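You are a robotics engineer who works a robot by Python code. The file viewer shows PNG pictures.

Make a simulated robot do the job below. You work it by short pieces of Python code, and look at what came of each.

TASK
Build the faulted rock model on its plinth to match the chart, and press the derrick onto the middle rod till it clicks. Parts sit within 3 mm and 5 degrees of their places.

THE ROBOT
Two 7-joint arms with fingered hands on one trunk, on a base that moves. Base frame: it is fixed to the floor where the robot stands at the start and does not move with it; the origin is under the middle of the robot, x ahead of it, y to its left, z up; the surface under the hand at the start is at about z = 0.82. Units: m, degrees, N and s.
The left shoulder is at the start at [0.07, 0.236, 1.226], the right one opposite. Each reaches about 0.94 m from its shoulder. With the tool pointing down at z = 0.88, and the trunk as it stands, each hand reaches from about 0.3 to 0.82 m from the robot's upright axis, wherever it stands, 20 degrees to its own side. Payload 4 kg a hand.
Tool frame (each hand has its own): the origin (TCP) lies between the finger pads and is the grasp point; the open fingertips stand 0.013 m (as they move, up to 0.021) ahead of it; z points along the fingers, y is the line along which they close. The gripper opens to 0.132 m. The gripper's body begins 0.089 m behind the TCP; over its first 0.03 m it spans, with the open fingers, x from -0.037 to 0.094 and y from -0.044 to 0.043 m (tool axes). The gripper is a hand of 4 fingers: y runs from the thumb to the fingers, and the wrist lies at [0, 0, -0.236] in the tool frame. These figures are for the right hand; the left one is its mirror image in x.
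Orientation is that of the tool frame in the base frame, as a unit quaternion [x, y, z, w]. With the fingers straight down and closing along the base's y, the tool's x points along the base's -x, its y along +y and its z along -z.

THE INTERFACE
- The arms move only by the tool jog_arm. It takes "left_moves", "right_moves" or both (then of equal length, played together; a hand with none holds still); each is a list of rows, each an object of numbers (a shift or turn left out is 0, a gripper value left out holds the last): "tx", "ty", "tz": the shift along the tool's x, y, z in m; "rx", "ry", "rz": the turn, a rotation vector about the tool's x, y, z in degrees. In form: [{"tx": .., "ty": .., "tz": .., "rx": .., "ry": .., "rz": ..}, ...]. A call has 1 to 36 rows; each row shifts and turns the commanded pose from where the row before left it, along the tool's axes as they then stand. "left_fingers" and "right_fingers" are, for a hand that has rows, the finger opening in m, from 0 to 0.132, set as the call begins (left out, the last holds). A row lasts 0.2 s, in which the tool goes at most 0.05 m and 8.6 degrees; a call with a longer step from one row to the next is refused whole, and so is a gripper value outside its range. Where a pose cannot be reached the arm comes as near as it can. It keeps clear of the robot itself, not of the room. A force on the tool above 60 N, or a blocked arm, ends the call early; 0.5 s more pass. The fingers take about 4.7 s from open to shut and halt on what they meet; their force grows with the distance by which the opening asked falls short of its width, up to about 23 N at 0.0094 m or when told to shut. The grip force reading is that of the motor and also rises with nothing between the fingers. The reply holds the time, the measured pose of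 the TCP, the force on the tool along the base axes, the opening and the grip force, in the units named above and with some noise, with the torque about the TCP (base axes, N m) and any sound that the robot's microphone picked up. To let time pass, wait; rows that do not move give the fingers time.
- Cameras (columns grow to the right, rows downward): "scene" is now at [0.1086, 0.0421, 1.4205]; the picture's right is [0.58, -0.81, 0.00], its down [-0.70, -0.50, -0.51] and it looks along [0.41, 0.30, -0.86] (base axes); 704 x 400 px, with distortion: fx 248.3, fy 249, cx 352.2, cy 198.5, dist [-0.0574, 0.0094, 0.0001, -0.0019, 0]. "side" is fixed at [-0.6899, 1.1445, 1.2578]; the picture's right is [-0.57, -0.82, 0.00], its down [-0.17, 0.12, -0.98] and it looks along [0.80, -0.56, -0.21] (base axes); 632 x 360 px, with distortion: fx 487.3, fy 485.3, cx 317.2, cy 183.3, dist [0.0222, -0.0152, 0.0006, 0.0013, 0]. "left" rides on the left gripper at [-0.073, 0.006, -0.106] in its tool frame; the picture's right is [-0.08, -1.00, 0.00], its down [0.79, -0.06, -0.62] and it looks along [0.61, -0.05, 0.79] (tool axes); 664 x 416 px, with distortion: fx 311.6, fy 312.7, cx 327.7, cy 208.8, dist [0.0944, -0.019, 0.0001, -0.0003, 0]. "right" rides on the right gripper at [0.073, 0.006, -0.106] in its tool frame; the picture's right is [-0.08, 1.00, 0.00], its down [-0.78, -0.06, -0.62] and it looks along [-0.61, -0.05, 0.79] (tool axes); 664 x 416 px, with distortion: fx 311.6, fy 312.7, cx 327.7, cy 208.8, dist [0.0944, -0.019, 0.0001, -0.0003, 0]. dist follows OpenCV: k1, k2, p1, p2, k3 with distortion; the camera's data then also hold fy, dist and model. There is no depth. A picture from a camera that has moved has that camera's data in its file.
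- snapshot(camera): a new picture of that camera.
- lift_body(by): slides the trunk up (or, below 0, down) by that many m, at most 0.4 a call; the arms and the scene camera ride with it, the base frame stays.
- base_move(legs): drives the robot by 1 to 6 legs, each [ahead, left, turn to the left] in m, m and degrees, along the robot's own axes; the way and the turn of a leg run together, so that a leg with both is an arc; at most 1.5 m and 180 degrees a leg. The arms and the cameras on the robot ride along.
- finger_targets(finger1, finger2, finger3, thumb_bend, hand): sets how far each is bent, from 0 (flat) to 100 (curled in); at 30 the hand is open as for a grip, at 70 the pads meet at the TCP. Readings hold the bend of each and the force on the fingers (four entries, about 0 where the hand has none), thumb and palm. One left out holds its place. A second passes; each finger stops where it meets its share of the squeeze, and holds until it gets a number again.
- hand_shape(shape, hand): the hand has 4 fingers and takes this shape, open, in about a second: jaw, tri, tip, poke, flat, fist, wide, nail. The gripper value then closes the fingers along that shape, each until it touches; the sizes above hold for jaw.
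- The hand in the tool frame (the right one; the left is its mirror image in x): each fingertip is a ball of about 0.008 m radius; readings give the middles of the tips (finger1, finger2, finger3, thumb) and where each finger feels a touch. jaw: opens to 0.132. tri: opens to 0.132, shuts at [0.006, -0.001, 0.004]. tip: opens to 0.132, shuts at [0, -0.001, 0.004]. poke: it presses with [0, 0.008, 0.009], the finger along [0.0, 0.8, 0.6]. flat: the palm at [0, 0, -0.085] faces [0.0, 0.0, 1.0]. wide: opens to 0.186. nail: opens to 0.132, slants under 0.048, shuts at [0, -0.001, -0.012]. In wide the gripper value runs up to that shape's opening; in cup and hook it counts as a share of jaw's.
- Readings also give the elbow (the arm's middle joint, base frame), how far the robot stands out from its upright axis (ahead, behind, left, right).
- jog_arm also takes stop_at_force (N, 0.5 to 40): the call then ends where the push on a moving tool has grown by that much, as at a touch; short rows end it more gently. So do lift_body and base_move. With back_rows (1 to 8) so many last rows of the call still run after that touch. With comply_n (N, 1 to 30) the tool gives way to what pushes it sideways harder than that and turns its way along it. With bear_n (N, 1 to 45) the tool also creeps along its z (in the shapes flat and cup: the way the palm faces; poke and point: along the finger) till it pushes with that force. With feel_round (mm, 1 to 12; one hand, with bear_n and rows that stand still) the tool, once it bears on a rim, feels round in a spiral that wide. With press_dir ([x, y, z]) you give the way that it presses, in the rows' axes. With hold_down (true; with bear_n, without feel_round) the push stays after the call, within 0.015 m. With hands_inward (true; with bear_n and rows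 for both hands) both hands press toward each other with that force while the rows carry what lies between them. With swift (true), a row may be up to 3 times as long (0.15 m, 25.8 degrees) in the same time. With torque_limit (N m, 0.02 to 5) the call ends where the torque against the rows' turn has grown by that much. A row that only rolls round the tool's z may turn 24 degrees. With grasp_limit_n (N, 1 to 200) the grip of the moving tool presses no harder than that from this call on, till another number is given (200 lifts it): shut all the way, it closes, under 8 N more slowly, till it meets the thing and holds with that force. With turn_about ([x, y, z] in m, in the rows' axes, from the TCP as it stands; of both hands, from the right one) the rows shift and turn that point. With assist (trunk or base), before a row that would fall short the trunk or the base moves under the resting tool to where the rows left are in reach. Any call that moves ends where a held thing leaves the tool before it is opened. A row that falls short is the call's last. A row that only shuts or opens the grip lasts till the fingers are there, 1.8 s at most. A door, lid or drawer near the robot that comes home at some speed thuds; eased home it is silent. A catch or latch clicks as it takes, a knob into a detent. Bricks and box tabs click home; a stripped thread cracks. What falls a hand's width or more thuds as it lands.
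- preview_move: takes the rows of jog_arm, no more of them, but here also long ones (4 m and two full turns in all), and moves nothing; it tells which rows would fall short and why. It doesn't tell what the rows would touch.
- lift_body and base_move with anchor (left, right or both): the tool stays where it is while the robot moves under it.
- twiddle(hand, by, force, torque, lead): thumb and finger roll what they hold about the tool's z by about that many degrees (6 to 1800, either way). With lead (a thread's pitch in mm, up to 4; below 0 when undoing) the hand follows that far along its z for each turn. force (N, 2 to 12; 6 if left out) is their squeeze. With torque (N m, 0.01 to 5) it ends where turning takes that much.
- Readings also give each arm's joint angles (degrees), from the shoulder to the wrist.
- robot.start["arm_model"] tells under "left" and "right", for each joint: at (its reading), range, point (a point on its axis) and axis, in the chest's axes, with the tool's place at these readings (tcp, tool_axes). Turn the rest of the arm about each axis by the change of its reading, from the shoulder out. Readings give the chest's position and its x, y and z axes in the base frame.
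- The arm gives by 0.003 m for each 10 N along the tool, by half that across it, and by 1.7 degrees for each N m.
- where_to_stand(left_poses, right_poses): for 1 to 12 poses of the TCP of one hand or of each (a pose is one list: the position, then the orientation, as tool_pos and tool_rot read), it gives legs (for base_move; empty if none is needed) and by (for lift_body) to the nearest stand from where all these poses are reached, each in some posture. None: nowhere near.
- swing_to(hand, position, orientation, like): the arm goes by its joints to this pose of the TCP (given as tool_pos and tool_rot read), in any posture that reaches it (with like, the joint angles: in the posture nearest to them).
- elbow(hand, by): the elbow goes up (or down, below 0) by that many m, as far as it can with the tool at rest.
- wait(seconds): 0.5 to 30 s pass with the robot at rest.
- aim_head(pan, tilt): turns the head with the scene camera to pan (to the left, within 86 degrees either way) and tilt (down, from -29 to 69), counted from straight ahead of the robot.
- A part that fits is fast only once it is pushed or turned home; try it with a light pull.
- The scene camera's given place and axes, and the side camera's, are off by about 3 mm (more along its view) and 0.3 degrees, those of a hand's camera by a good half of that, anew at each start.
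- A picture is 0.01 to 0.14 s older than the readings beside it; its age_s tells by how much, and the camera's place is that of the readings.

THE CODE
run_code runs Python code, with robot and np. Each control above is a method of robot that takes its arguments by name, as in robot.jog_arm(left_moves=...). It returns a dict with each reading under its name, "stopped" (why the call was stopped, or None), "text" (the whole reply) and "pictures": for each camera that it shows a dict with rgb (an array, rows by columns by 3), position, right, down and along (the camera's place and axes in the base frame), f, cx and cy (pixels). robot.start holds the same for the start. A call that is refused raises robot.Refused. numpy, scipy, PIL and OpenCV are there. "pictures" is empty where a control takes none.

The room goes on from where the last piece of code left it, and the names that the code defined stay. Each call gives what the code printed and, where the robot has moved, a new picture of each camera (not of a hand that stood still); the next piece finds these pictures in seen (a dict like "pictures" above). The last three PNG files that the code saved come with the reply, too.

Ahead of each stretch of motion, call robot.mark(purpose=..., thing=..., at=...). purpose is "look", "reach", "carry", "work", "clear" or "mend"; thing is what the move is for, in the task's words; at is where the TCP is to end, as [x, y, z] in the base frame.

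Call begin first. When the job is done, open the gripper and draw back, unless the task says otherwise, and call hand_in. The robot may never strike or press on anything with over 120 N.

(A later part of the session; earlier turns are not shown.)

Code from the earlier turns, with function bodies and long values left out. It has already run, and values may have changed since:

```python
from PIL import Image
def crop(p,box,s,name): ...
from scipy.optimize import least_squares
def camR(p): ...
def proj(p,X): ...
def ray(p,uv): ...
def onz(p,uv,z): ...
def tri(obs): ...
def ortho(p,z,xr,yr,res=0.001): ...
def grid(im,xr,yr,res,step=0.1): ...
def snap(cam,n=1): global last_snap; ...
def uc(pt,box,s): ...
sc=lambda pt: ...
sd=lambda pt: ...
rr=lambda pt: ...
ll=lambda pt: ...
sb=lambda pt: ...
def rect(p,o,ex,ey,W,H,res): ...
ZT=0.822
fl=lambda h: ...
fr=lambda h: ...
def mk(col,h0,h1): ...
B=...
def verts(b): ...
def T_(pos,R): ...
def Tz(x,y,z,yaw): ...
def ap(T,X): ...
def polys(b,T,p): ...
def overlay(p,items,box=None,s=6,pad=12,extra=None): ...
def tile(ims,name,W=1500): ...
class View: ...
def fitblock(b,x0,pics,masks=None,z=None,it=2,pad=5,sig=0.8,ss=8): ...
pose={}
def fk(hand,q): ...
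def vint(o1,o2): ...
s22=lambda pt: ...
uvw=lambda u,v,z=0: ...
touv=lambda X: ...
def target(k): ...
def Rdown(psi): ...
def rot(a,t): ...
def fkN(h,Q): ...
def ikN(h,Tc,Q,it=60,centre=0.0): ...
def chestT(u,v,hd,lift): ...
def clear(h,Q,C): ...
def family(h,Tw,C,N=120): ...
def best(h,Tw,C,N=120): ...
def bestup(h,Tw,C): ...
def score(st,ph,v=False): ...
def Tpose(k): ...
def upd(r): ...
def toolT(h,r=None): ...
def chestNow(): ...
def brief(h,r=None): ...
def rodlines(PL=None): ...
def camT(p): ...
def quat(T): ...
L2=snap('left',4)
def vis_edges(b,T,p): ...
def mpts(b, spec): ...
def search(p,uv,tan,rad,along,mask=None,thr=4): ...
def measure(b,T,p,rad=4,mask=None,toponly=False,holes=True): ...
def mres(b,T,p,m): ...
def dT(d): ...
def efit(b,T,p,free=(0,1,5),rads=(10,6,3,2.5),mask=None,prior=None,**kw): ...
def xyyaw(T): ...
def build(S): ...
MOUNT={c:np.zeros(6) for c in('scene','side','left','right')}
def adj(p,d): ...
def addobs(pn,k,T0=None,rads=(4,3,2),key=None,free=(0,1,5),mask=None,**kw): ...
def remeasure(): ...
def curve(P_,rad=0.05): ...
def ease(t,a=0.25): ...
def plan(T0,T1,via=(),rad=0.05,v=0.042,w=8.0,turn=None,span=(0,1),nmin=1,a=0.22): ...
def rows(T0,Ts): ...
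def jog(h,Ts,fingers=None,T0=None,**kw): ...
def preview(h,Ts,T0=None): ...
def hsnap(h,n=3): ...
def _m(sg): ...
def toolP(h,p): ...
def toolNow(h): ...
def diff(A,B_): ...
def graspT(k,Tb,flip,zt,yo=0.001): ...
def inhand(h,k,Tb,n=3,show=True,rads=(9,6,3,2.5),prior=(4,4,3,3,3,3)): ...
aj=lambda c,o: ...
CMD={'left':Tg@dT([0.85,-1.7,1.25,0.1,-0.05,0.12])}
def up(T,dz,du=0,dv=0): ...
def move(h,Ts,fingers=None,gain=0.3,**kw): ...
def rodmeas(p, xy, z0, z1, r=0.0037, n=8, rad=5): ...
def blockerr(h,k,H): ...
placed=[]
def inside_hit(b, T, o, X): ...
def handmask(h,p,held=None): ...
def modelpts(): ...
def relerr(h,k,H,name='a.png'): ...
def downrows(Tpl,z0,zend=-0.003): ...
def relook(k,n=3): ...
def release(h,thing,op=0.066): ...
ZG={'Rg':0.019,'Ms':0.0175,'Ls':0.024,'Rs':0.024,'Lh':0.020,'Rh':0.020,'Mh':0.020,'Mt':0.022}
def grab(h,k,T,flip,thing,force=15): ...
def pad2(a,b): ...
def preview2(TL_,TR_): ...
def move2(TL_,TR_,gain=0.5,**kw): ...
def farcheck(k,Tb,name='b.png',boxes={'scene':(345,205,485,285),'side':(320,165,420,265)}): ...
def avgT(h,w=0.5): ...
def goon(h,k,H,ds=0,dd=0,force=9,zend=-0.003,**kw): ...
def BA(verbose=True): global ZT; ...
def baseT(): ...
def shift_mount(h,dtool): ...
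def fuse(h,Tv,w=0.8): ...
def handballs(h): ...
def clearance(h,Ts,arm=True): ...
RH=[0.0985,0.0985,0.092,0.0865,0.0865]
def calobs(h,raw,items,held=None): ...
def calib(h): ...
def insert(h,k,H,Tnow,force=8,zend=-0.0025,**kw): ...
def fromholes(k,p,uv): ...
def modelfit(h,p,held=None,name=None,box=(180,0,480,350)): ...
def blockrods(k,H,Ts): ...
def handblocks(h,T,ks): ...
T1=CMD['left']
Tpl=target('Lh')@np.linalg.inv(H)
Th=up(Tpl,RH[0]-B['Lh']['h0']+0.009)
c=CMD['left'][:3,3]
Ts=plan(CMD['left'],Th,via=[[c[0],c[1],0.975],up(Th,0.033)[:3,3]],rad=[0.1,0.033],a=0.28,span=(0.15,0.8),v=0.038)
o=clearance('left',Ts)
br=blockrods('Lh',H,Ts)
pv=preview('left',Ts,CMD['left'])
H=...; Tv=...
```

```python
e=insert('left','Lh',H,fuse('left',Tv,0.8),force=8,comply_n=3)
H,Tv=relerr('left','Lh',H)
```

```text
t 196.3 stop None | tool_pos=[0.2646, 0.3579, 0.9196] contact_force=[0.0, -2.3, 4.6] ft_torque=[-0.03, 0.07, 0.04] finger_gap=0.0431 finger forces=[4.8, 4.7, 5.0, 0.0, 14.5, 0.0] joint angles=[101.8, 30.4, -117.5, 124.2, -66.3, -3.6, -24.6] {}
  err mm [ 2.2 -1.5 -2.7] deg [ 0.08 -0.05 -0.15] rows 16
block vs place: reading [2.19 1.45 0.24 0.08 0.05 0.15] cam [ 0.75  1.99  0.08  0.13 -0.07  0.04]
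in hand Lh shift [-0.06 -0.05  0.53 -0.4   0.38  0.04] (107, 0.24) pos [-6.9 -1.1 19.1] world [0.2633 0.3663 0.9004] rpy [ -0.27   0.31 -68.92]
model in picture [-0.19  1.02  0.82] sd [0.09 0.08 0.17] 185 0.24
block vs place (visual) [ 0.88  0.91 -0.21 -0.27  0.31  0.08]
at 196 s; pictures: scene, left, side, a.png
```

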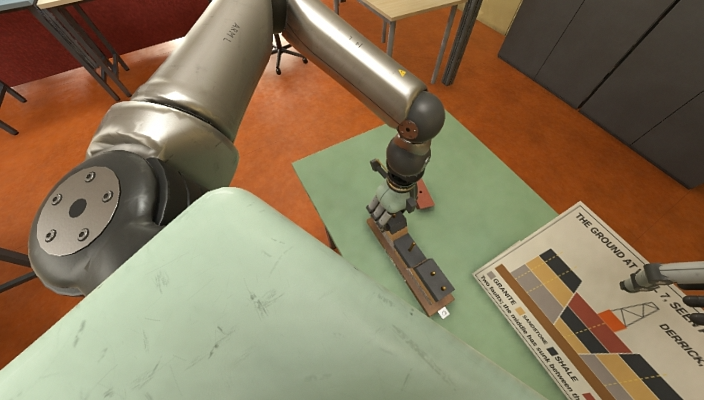

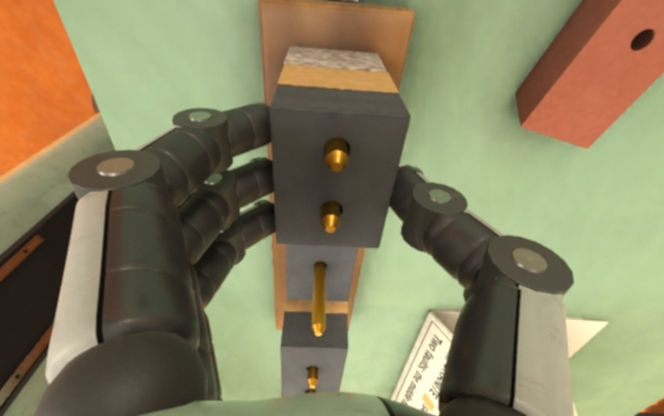

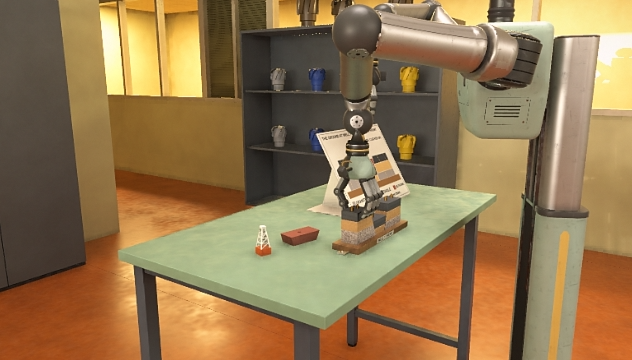

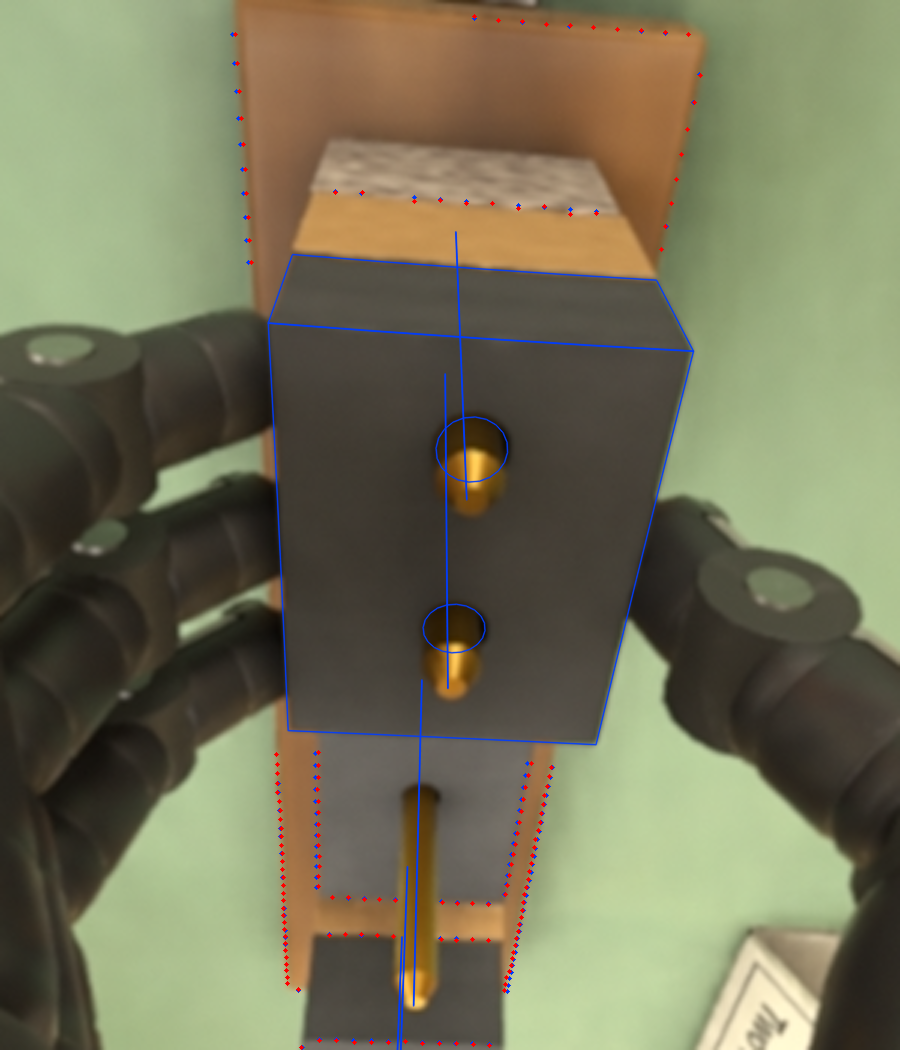

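```python
placed.append('Lh')
CMD['left']=up(avgT('left'),-0.0015,-0.001,0.0005);T1=CMD['left'];c=T1[:3,3]
Th=graspT('Mt',Tpose('Mt'),0,0.075)
Ts=plan(T1,Th,via=[[c[0],c[1],0.985],up(Th,0.09)[:3,3]],rad=[0.03,0.05],span=(0.2,1),turn=165,w=8.5,a=0.1)
o=clearance('left',Ts+[up(Th,-0.053)]);print(o[:,1].round(3),handblocks('left',up(Th,-0.053),('D',)));pv=preview('left',Ts+[up(Th,-0.053)],T1)
if 'every row' in pv['text'] and o[:,0].min()>0.04 and o[:,1].min()>0.015:
    release('left','left shale block')
    robot.mark(purpose='reach',thing='siltstone block',at=up(Th,-0.053)[:3,3].tolist())
    r=move('left',Ts,gain=0.6)
    raw,p=hsnap('left');T,d,q=efit(B['Mt'],Tpose('Mt'),p,prior=(8,8,8));print(d,q);LD1=raw
    Image.fromarray(overlay(p,[(B['Mt'],T),(B['D'],Tpose('D'))],(230,0,430,340),4)).save('b.png')
    if np.abs(d).max()<5 and q[0]>50 and q[1]<0.8: H=grab('left','Mt',T,0,'siltstone block',force=15)
```

```text
min clearance hand-chart 0.178 (row 28) fingers-rods 0.027 arm-chart 0.218 ik 0.0000 [[  84.   20. -107.   79.  -70.   -2.  110.]]
[0.027 0.027 0.027 0.027 0.031 0.034 0.036 0.035 0.031 0.031 0.032 0.035 0.041 0.048 0.058 0.072 0.085 0.099 0.113 0.125 0.129 0.123 0.114 0.105 0.094 0.085
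 0.081 0.08  0.08 ] {'D': 0.081}
every row is in reach
left fingertips at the last pose, as now bent (base frame): [[0.421, 0.438, 0.836], [0.418, 0.461, 0.836], [0.416, 0.483, 0.836], [0.359, 0.454, 0.838]]
t 198.6 stop None | tool_pos=[0.2646, 0.3608, 0.919] contact_force=[-0.3, 0.0, -0.2] ft_torque=[-0.02, 0.0, 0.01] finger_gap=0.0653 finger forces=[0.0, 0.0, 0.0, 0.0, 0.1, 0.0] joint angles=[101.9, 30.4, -117.4, 124.3, -66.4, -3.6, -24.6] {}
t 204.4 stop None | tool_pos=[0.3909, 0.4567, 0.8953] contact_force=[-0.4, -0.7, -0.7] ft_torque=[0.03, -0.03, 0.01] finger_gap=0.0657 finger forces=[0.1, 0.1, 0.1, 0.1, 0.0, 0.0] joint angles=[93.7, 20.0, -112.0, 85.7, -69.4, 4.8, 116.2] {}
  err mm [-0.5  1.6 -0.1] deg [0.   0.   0.07] rows 28
  cam err [ 0.23 -0.69 -0.2  -0.01  0.    0.05]
[-1.9213  2.0275  0.      0.      0.      0.051 ] (73, 0.11)
t 207.3 stop None | tool_pos=[0.3862, 0.4548, 0.8428] contact_force=[0.7, 0.3, 0.4] ft_torque=[0.0, -0.02, 0.01] finger_gap=0.0657 finger forces=[0.0, 0.1, 0.1, 0.0, 0.0, 0.0] joint angles=[88.3, 18.5, -114.7, 81.7, -64.6, 1.7, 114.1] {}
  err mm [ 0.1 -1.3 -0.6] deg [-0.09  0.08  0.2 ] rows 9
  cam err [1.43 0.57 0.67 0.01 0.1  0.25]
t 209.0 stop None | tool_pos=[0.3863, 0.4547, 0.8428] contact_force=[1.0, -0.3, 0.0] ft_torque=[0.01, -0.08, 0.02] finger_gap=0.0423 finger forces=[5.1, 4.8, 4.7, 0.0, 14.3, 0.0] joint angles=[88.3, 18.5, -114.7, 81.8, -64.5, 1.7, 114.1] {}
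[[-0.0228, 0.0241, 0.0055], [0.0004, 0.0243, 0.0051], [0.0227, 0.0235, 0.0063], [-0.0006, -0.0241, 0.0044]]
in hand Mt shift [-1.02 -0.3   0.28 -0.27 -0.25  0.28] (76, 0.11) pos [ 1.  -0.7 21.7] world [0.3873 0.4572 0.8198] rpy [-0.33 -0.32 96.32]
at 209 s; pictures: scene, left, side, b.png, a.png
```

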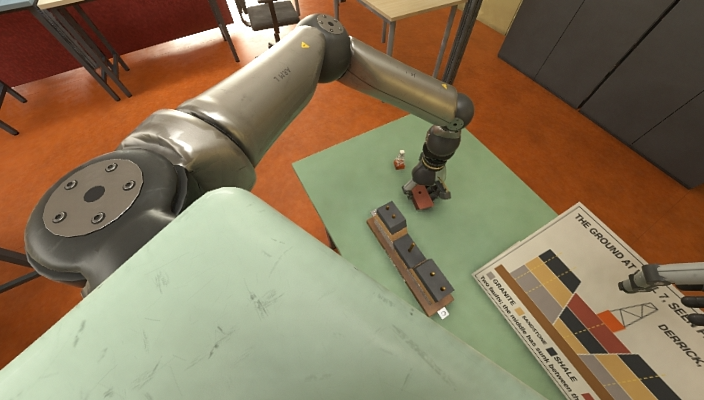

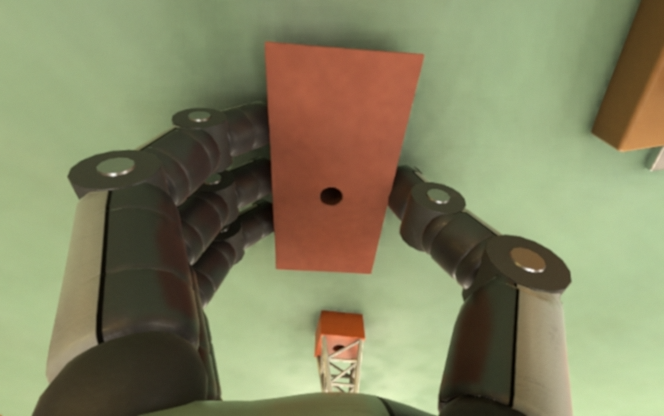

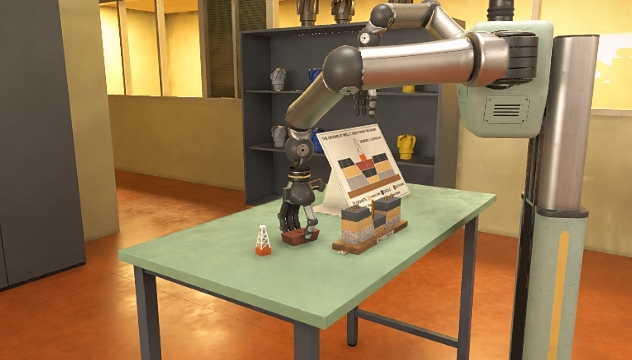

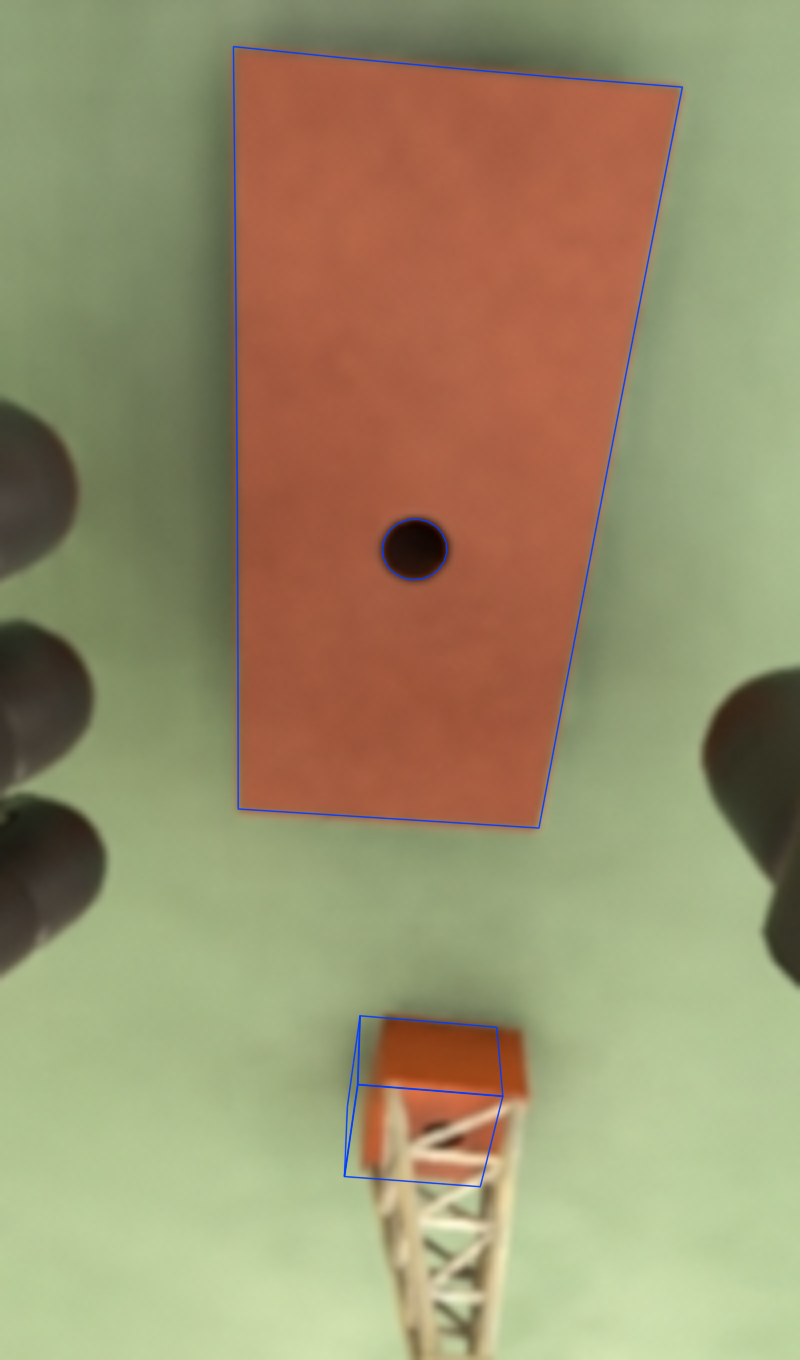

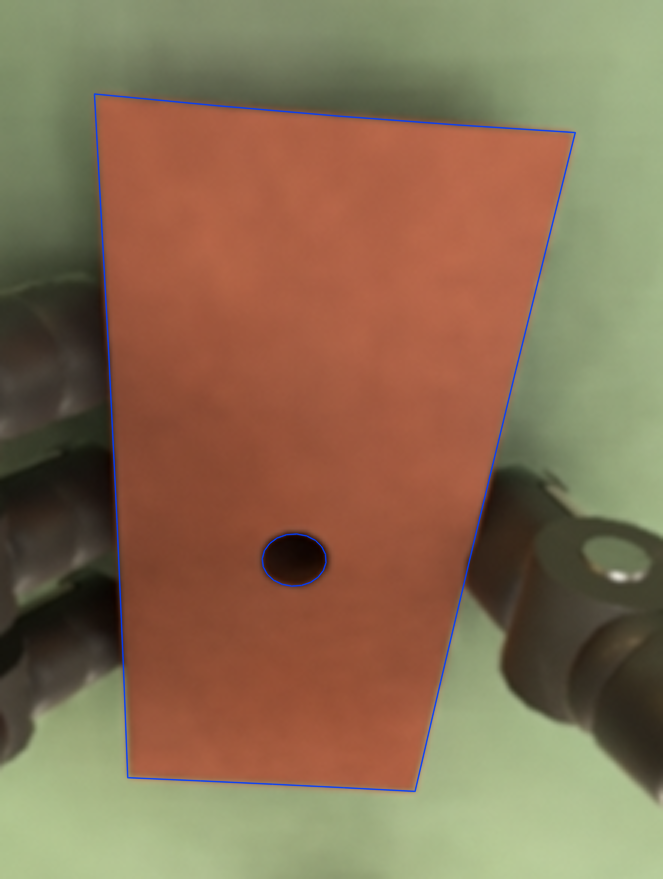

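```python
LD2,_=hsnap('left',4)
Tpl=target('Mt')@np.linalg.inv(H);Th=up(Tpl,RH[2]-B['Mt']['h0']+0.009);c=CMD['left'][:3,3]
Ts=plan(CMD['left'],Th,via=[[c[0],c[1],0.985],up(Th,0.035)[:3,3]],rad=[0.07,0.03],a=0.2,span=(0.08,0.92),turn=-165,w=8.5)
o=clearance('left',Ts);br=blockrods('Mt',H,Ts);print(min(handblocks('left',T,('D',))['D'] for T in Ts));pv=preview('left',Ts,CMD['left'])
if 'every row' in pv['text'] and br[:-5].min()>0.018 and o[:,1].min()>0.015:
    robot.mark(purpose='carry',thing='siltstone block',at=Tpl[:3,3].tolist())
    r=move('left',Ts,gain=0.5)
    H,Tv=relerr('left','Mt',H);blockerr('left','Mt',H)
```

```text
min clearance hand-chart 0.176 (row 26) fingers-rods 0.034 arm-chart 0.213 ik 0.0000 [[ 113.   13. -120.  127.  -58.    4.   -6.]]
block-rods [0.113 0.113 0.112 0.109 0.104 0.099 0.095 0.093 0.09  0.087 0.082 0.075 0.066 0.055 0.046 0.039 0.036 0.035 0.035 0.036 0.039 0.04  0.032 0.022 0.015 0.01
 0.009]
0.084
every row is in reach
left fingertips at the last pose, as now bent (base frame): [[0.26, 0.285, 0.954], [0.268, 0.263, 0.954], [0.276, 0.242, 0.953], [0.325, 0.285, 0.955]]
t 214.9 stop None | tool_pos=[0.295, 0.2748, 0.9599] contact_force=[-0.2, -0.6, -2.8] ft_torque=[-0.01, 0.01, -0.02] finger_gap=0.0423 finger forces=[4.9, 4.7, 4.7, 0.0, 14.4, 0.0] joint angles=[113.9, 12.6, -119.6, 127.6, -57.7, 4.6, -4.9] {}
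  err mm [-1.3  0.5  0.8] deg [-0.28 -0.16 -0.21] rows 27
  cam err [-0.7   0.7   0.63 -0.2   0.01 -0.25]
in hand Mt shift [ 0.19  0.03 -0.11  0.09 -0.67 -0.09] (76, 0.17) pos [ 1.2 -0.7 21.8] world [0.2961 0.2734 0.9383] rpy [ -0.11  -0.68 -68.84]
model in picture [ 0.47 -0.33  0.67] sd [0.15 0.18 0.33] 40 0.11
block vs place (visual) [-0.99 -0.41 58.39 -0.11 -0.68  0.16]
block vs place: reading [-1.18 -0.55 58.87 -0.19 -0.51  0.12] cam [-0.51 -0.74 59.07 -0.11 -0.68  0.16]
at 215 s; pictures: scene, left, side, a.png
```

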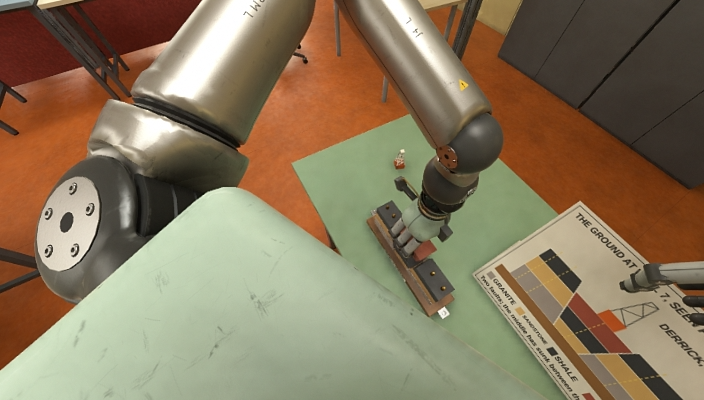

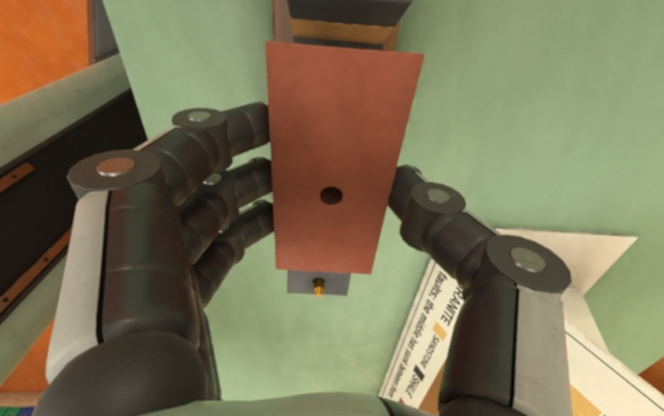

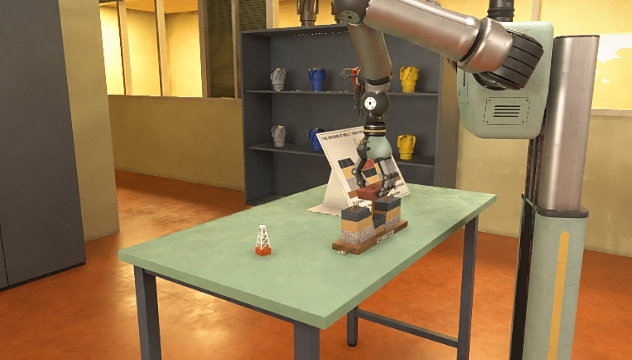

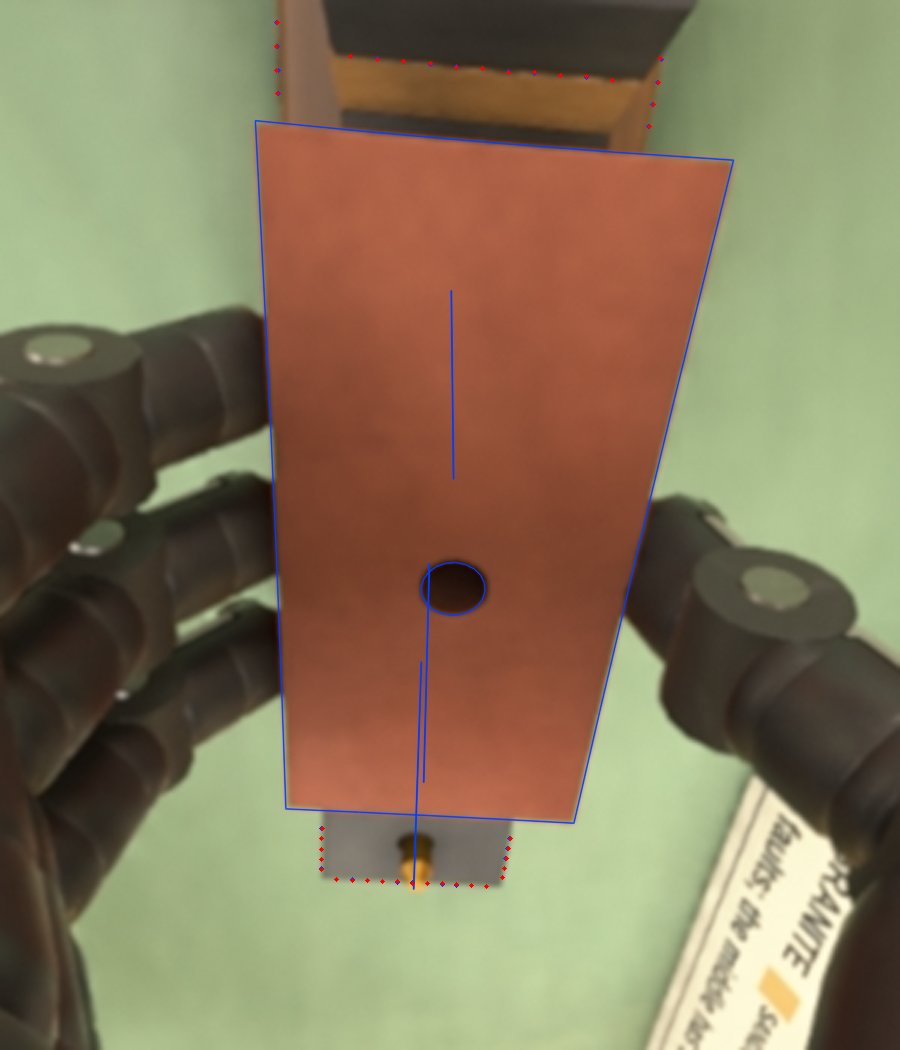

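```python
H=H@dT([-0.15,0,0,0,0.35,0])
e=insert('left','Mt',H,fuse('left',Tv,0.6),force=8,comply_n=3)
H,Tv=relerr('left','Mt',H)
```

```text
t 218.7 stop None | tool_pos=[0.2971, 0.2734, 0.9017] contact_force=[0.6, 1.9, 3.3] ft_torque=[-0.02, 0.05, 0.0] finger_gap=0.0423 finger forces=[4.9, 4.8, 5.0, 0.0, 16.2, 0.0] joint angles=[106.2, 9.6, -124.1, 123.2, -56.0, -3.0, -7.6] {}
  err mm [ 0.6 -1.  -3.2] deg [ 0.06 -0.28  0.29] rows 18
block vs place: reading [ 0.56  1.    0.67  0.06  0.29 -0.29] cam [ 0.85  0.09  1.22  0.02  0.11 -0.28]
in hand Mt shift [ 0.21  0.09  0.59 -0.23 -0.66  0.18] (72, 0.11) pos [ 1.2 -0.8 21.2] world [0.2975 0.2723 0.881 ] rpy [ -0.21  -0.55 -69.1 ]
model in picture [ 1.42 -0.25  0.99] sd [0.07 0.08 0.16] 86 0.12
block vs place (visual) [-0.36  0.43  0.82 -0.21 -0.55 -0.1 ]
at 219 s; pictures: scene, left, side, a.png
```

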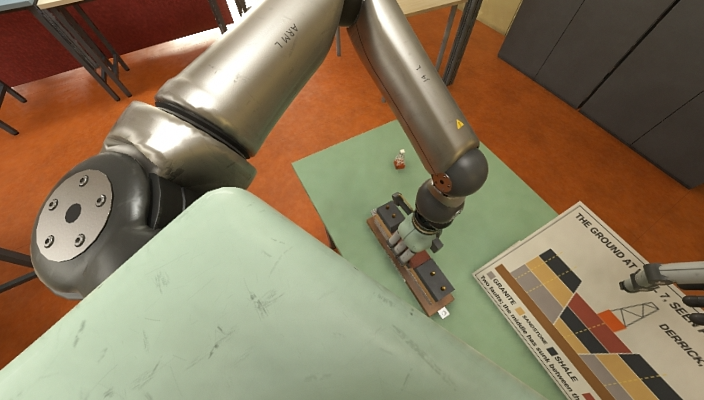

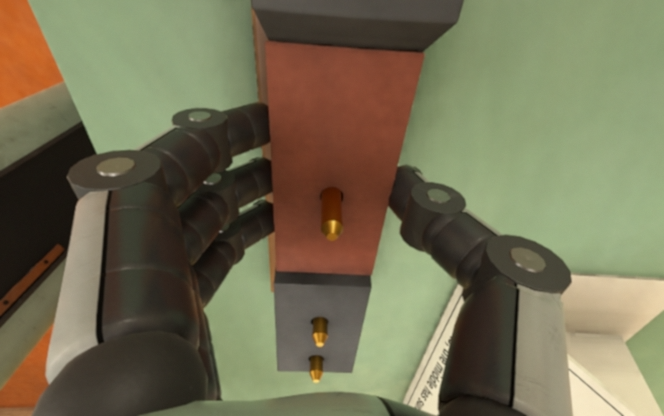

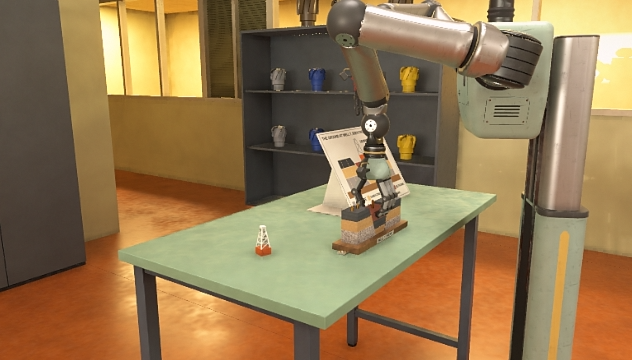

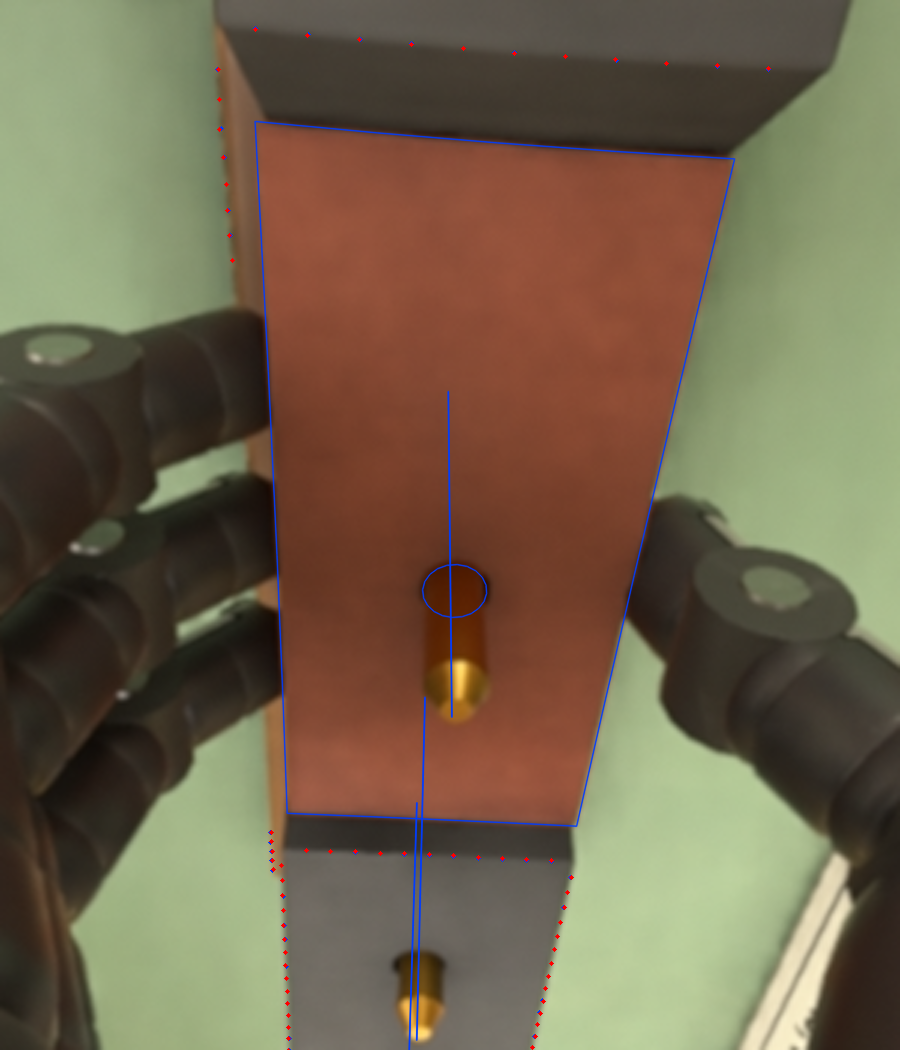

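```python
placed.append('Mt')
def box(w,h0,h1): return dict(prof=np.array([(-w/2,h0),(w/2,h0),(w/2,h1),(-w/2,h1)]),holes=np.array([]),s0=0,h0=0.068,H=h1,dep=w,hr=0.0044,col='M')
B['D']=box(0.030,0,0.018);CAP=box(0.013,0.064,0.070)
ims=[];fs=[]
for raw in(L2,LD1,LD2):
    p=adj(raw,MOUNT['left']);T,d,q=efit(B['D'],Tz(0.3555,0.586,ZT,-86),p,rads=(6,4,2.5),prior=(5,5,5));print(xyyaw(T),q);fs.append(xyyaw(T))
    ims.append(overlay(p,[(B['D'],T),(CAP,T)],s=7,pad=8))
tile(ims,'a.png')
```

```text
[  0.3559   0.5858 -90.5122] (30, 0.31)
[  0.355    0.5857 -87.4383] (35, 0.32)
[  0.3576   0.5849 -88.0805] (39, 0.28)
at 219 s; pictures: a.png
```

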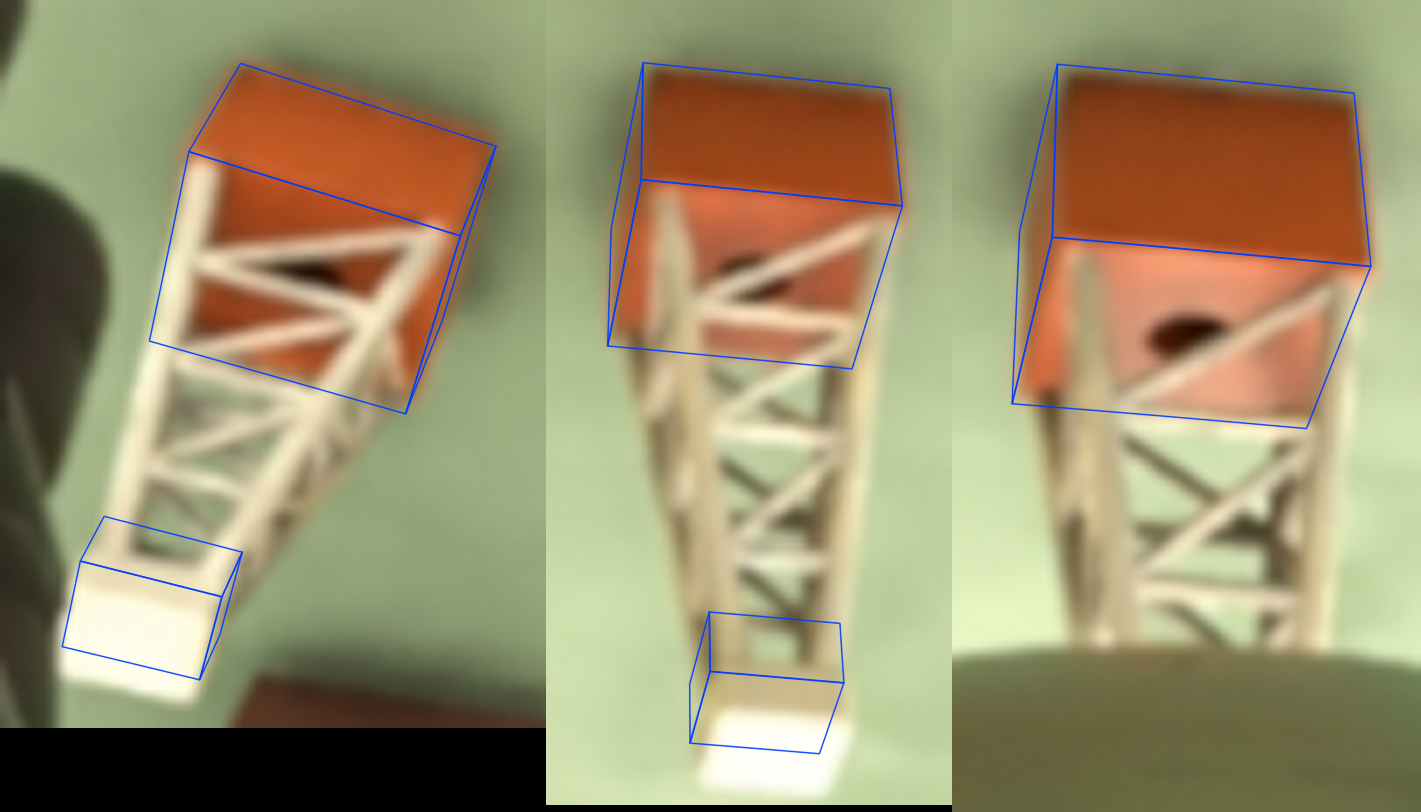

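```python
pose['D']=np.array([0.356,0.5855,-88.3]);CAP=box(0.0135,0.069,0.0745);ZG['D']=0.017;B['D']['h0']=0.068
CMD['left']=up(avgT('left'),-0.0015);T1=CMD['left'];c=T1[:3,3]
Th=graspT('D',Tpose('D'),0,0.075)
Ts=plan(T1,Th,via=[[c[0],c[1],0.995],up(Th,0.085)[:3,3]],rad=[0.035,0.05],span=(0.25,0.85),v=0.038)
o=clearance('left',Ts);print([round(T[2,3],3) for T in Ts],[handblocks('left',T,('D',))['D'] for T in Ts]);pv=preview('left',Ts+[up(Th,-0.058)],T1)
if 'every row' in pv['text'] and o[:,1].min()>0.015:
    robot.mark(purpose='clear',thing='siltstone block',at=up(T1,0.09)[:3,3].tolist())
    r=upd(robot.hand_shape(shape='tip',hand='left'));brief('left');print(r['left_fingertips'],r['left_bend'])
    if r['left_finger_gap']>0.06 and max(r['left_finger forces'])<1:
        robot.mark(purpose='reach',thing='derrick',at=up(Th,-0.058)[:3,3].tolist())
        r=move('left',Ts,fingers=0.056,gain=0.6);print(r['left_fingertips'])
        raw,p=hsnap('left');T,d,q=efit(B['D'],Tpose('D'),p,rads=(6,4,2.5),prior=(5,5,5));print(d,q)
        Image.fromarray(overlay(p,[(B['D'],T),(CAP,T)],s=5,pad=20)).save('a.png')
```

```text
min clearance hand-chart 0.156 (row 0) fingers-rods 0.027 arm-chart 0.188 ik 0.0000 [[ 104.   19. -140.   74.  -49.   24.  -76.]]
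[np.float64(0.906), np.float64(0.922), np.float64(0.948), np.float64(0.983), np.float64(0.993), np.float64(0.991), np.float64(0.99), np.float64(0.988), np.float64(0.986), np.float64(0.984), np.float64(0.983), np.float64(0.973), np.float64(0.943), np.float64(0.916), np.float64(0.901), np.float64(0.895)] [0.253, 0.26, 0.275, 0.28, 0.252, 0.22, 0.188, 0.158, 0.129, 0.104, 0.087, 0.073, 0.046, 0.025, 0.016, 0.015]
every row is in reach
left fingertips at the last pose, as now bent (base frame): [[0.324, 0.608, 0.83], [0.324, 0.585, 0.83], [0.326, 0.562, 0.83], [0.385, 0.587, 0.831]]
t 219.6 stop None | tool_pos=[0.2962, 0.2736, 0.8983] contact_force=[-0.5, 0.5, 0.4] ft_torque=[0.05, 0.01, 0.04] finger_gap=0.124 finger forces=[0.0, 0.0, 0.0, 0.0, 0.0, 0.0] joint angles=[105.9, 9.5, -124.4, 123.1, -55.9, -3.4, -7.7] {}
[[-0.0225, 0.0983, -0.0087], [0.0002, 0.071, 0.0057], [0.0224, 0.0989, -0.0087], [-0.0002, -0.0719, 0.0046]] [5.0, 32.0, 5.0, 33.0]
t 223.4 stop None | tool_pos=[0.3528, 0.5855, 0.8925] contact_force=[-0.9, 0.1, -0.7] ft_torque=[-0.04, 0.0, 0.01] finger_gap=0.0555 finger forces=[0.0, 0.0, 0.0, 0.0, 0.0, 0.1] joint angles=[98.7, 23.9, -126.4, 72.8, -60.2, 17.1, -83.2] {}
  err mm [-0.1  2.2  2.7] deg [-0.    0.32 -0.24] rows 16
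  cam err [-1.05  2.    2.61  0.01  0.31 -0.21]
[[-0.0226, 0.1026, -0.0107], [-0.0003, 0.0363, 0.0052], [0.0232, 0.1014, -0.0109], [0.0001, -0.0379, 0.0039]]
[-2.639   1.2242  0.      0.      0.     -0.1067] (49, 0.36)
at 223 s; pictures: scene, left, side, a.png
```

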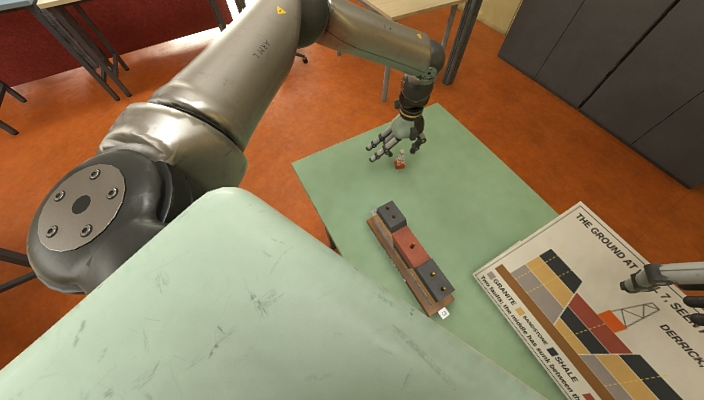

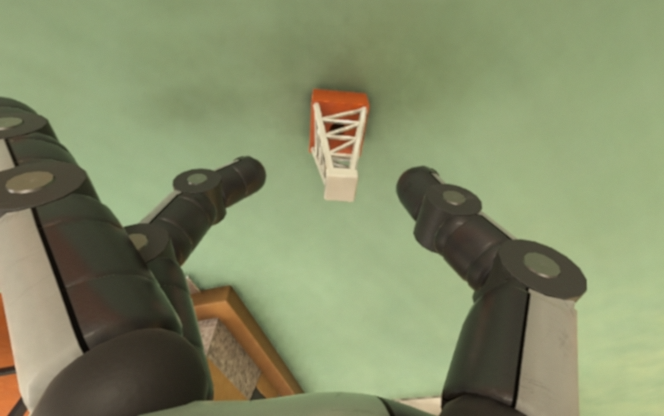

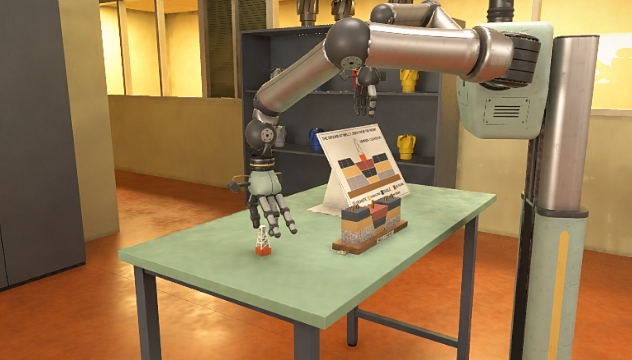

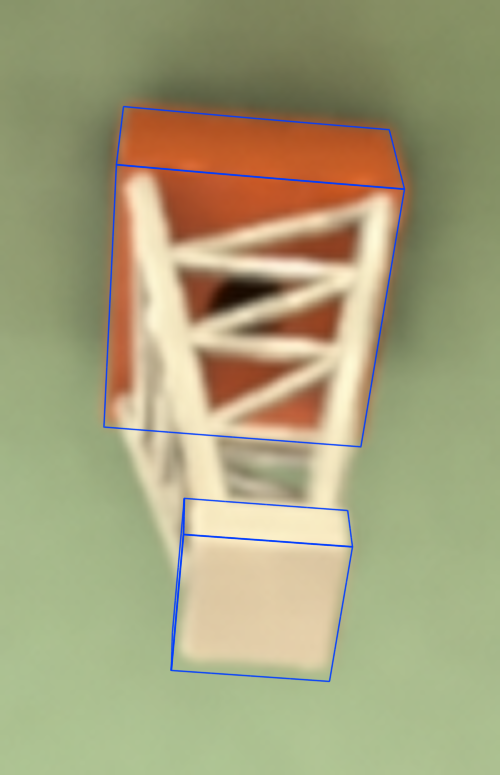

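```python
def dmeasure(T,p,rad,mask=None):
    out=[]
    for b,skip in((B['D'],{(2,6)}),(CAP,{(0,4),(0,1),(4,5)})):
        m=measure(b,T,p,rad,mask)
        if m is None: out.append(None);continue
        ok=np.array([(int(s[1]),int(s[2])) not in skip for s in m['spec']]);out.append({k:v[ok] for k,v in m.items()})
    return out
DP=np.array([30.,18,13.2,74.0])
def dset(DP): 
    global CAP
    B['D']=box(DP[0]/1000,0,DP[1]/1000);CAP=box(DP[2]/1000,DP[3]/1000-0.005,DP[3]/1000)
def dfit(T0,p,free=(0,1,5),prior=(5,5,5),shape=False,rads=(5,3,2.5)):
    global DP
    free=list(free);x=np.zeros(len(free)+4*shape);T=T0;D0=DP.copy()
    for rad in rads:
        ms=dmeasure(T,p,rad)
        def f(x):
            dd=np.zeros(6);dd[free]=x[:len(free)];dset(D0+(x[len(free):] if shape else 0));Tx=T0@dT(dd)
            return np.concatenate([mres(b,Tx,p,m) for b,m in zip((B['D'],CAP),ms) if m is not None]+[x/np.r_[prior,[1,.5,1,1.5][:4*shape]]*0.4])
        r=least_squares(f,x,loss='cauchy' if rad<4 else 'soft_l1',f_scale=0.6);x=r.x;f(x);dd=np.zeros(6);dd[free]=x[:len(free)];T=T0@dT(dd)
    if shape:DP=D0+x[len(free):]
    print('derrick',dd.round(2),DP.round(2),len(r.fun),np.median(np.abs(r.fun)).round(2));return T
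dset(DP);T=dfit(T,p,free=(0,1,2,5),prior=(5,5,1,5),shape=True);pose['D']=xyyaw(T)
CMD['left']=toolP('left',raw)@dT(diff(toolP('left',raw),CMD['left'])*[0,0,.5,.5,.5,.5])
Tg=graspT('D',Tpose('D'),0,ZG['D'])
r=move('left',plan(CMD['left'],Tg,via=[up(Tg,0.03)[:3,3]],rad=0.012,v=0.008,span=(0,0.7)),fingers=0.05,gain=0.3,stop_at_force=4)
LD3,p=hsnap('left',5);T=dfit(Tpose('D'),p,free=(0,1,2,5),prior=(5,5,1.5,5),rads=(8,5,3,2.5));H0=np.linalg.inv(toolP('left',LD3))@T;print(H0[:3,3]*1000,r['left_fingertips'])
ims=[overlay(p,[(B['D'],T),(CAP,T)],s=4,pad=25)]
if not r['stopped'] and abs(H0[0,3])<0.003 and 0.0145<H0[2,3]<0.0195:
    r=upd(robot.jog_arm(left_moves=[{}],left_fingers=0.0,grasp_limit_n=20));brief('left');print(r.get('left_touch'),r['left_finger_force'])
    raw,p=hsnap('left',4);T=dfit(toolP('left',raw)@H0,p,free=range(6),prior=(3,3,1,3,3,3),rads=(8,5,3,2.5));H=np.linalg.inv(toolP('left',raw))@T
    ims.append(overlay(p,[(B['D'],T),(CAP,T)],s=4,pad=25))
tile(ims,'a.png')
```

```text
derrick [-1.85  0.59  0.21  0.    0.    0.25] [26.94 18.72 11.3  76.38] 58 0.25
t 226.3 stop None | tool_pos=[0.3583, 0.5892, 0.8365] contact_force=[-0.3, 0.1, 0.4] ft_torque=[-0.01, -0.01, -0.02] finger_gap=0.0503 finger forces=[0.1, 0.0, 0.0, 0.0, 0.0, 0.0] joint angles=[90.8, 21.4, -124.5, 65.1, -58.4, 14.1, -86.5] {}
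  err mm [ 0.9 -1.6  0.7] deg [ 0.   -0.16 -0.1 ] rows 9
  cam err [ 1.14 -1.24 -0.66 -0.07 -0.1  -0.04]
derrick [ 2.13  0.09 -2.15  0.    0.   -0.57] [26.94 18.72 11.3  76.38] 70 0.23
[ 1.0216  0.1311 19.8095] [[-0.0232, 0.0964, -0.0078], [0.0004, 0.0334, 0.0046], [0.0226, 0.0992, -0.0095], [-0.0003, -0.0353, 0.0028]]
at 226 s; pictures: scene, left, side, a.png
```

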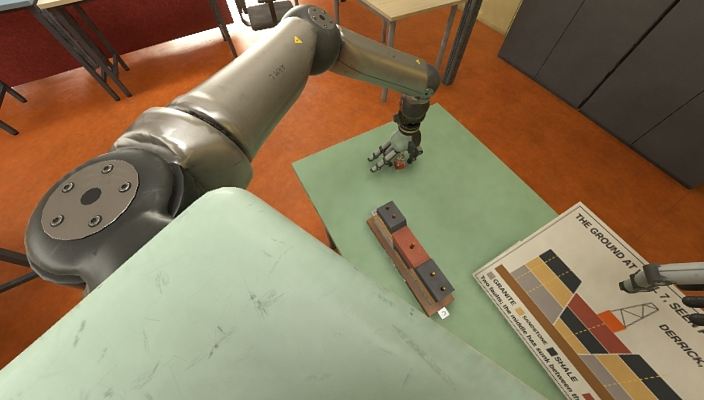

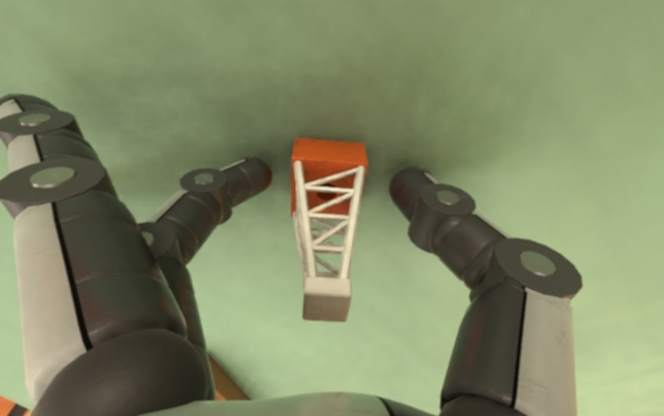

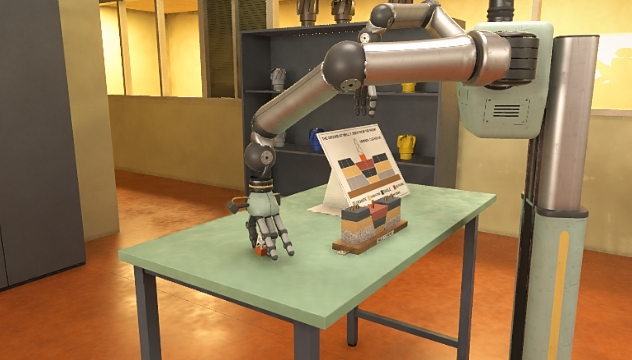

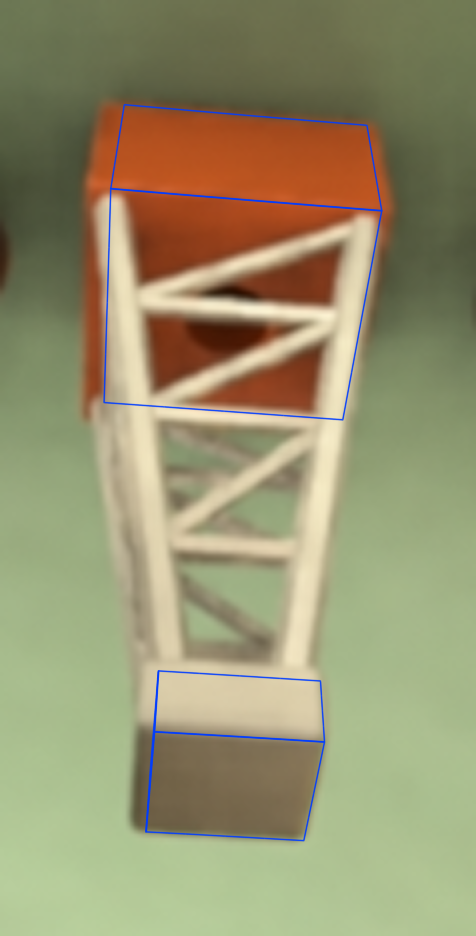

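```python
def chroma(p):
    im=p['rgb'].astype(np.float32);s=im.sum(2)+1
    q=dict(p);f=(im[...,0]-im[...,1])/s*300;q['_f']=np.dstack([f,f*0,f*0]);return q
def dmeasure(T,p,rad,mask=None):
    out=[]
    for b,keep,pp in((B['D'],{(0,4),(3,0),(7,4),(2,3)},p),(CAP,{(2,3),(6,7),(3,7),(2,6),(7,4)},p)):
        m=measure(b,T,pp,rad,mask)
        if m is None: out.append(None);continue
        ok=np.array([(int(s[1]),int(s[2])) in keep and not(b is B['D'] and (int(s[1]),int(s[2]))==(2,3)) for s in m['spec']]);out.append({k:v[ok] for k,v in m.items()})
    return out
p=adj(LD3,MOUNT['left']);crop(LD3,(280,125,380,330),6,'a.png')
```

```text
at 226 s; pictures: a.png
```

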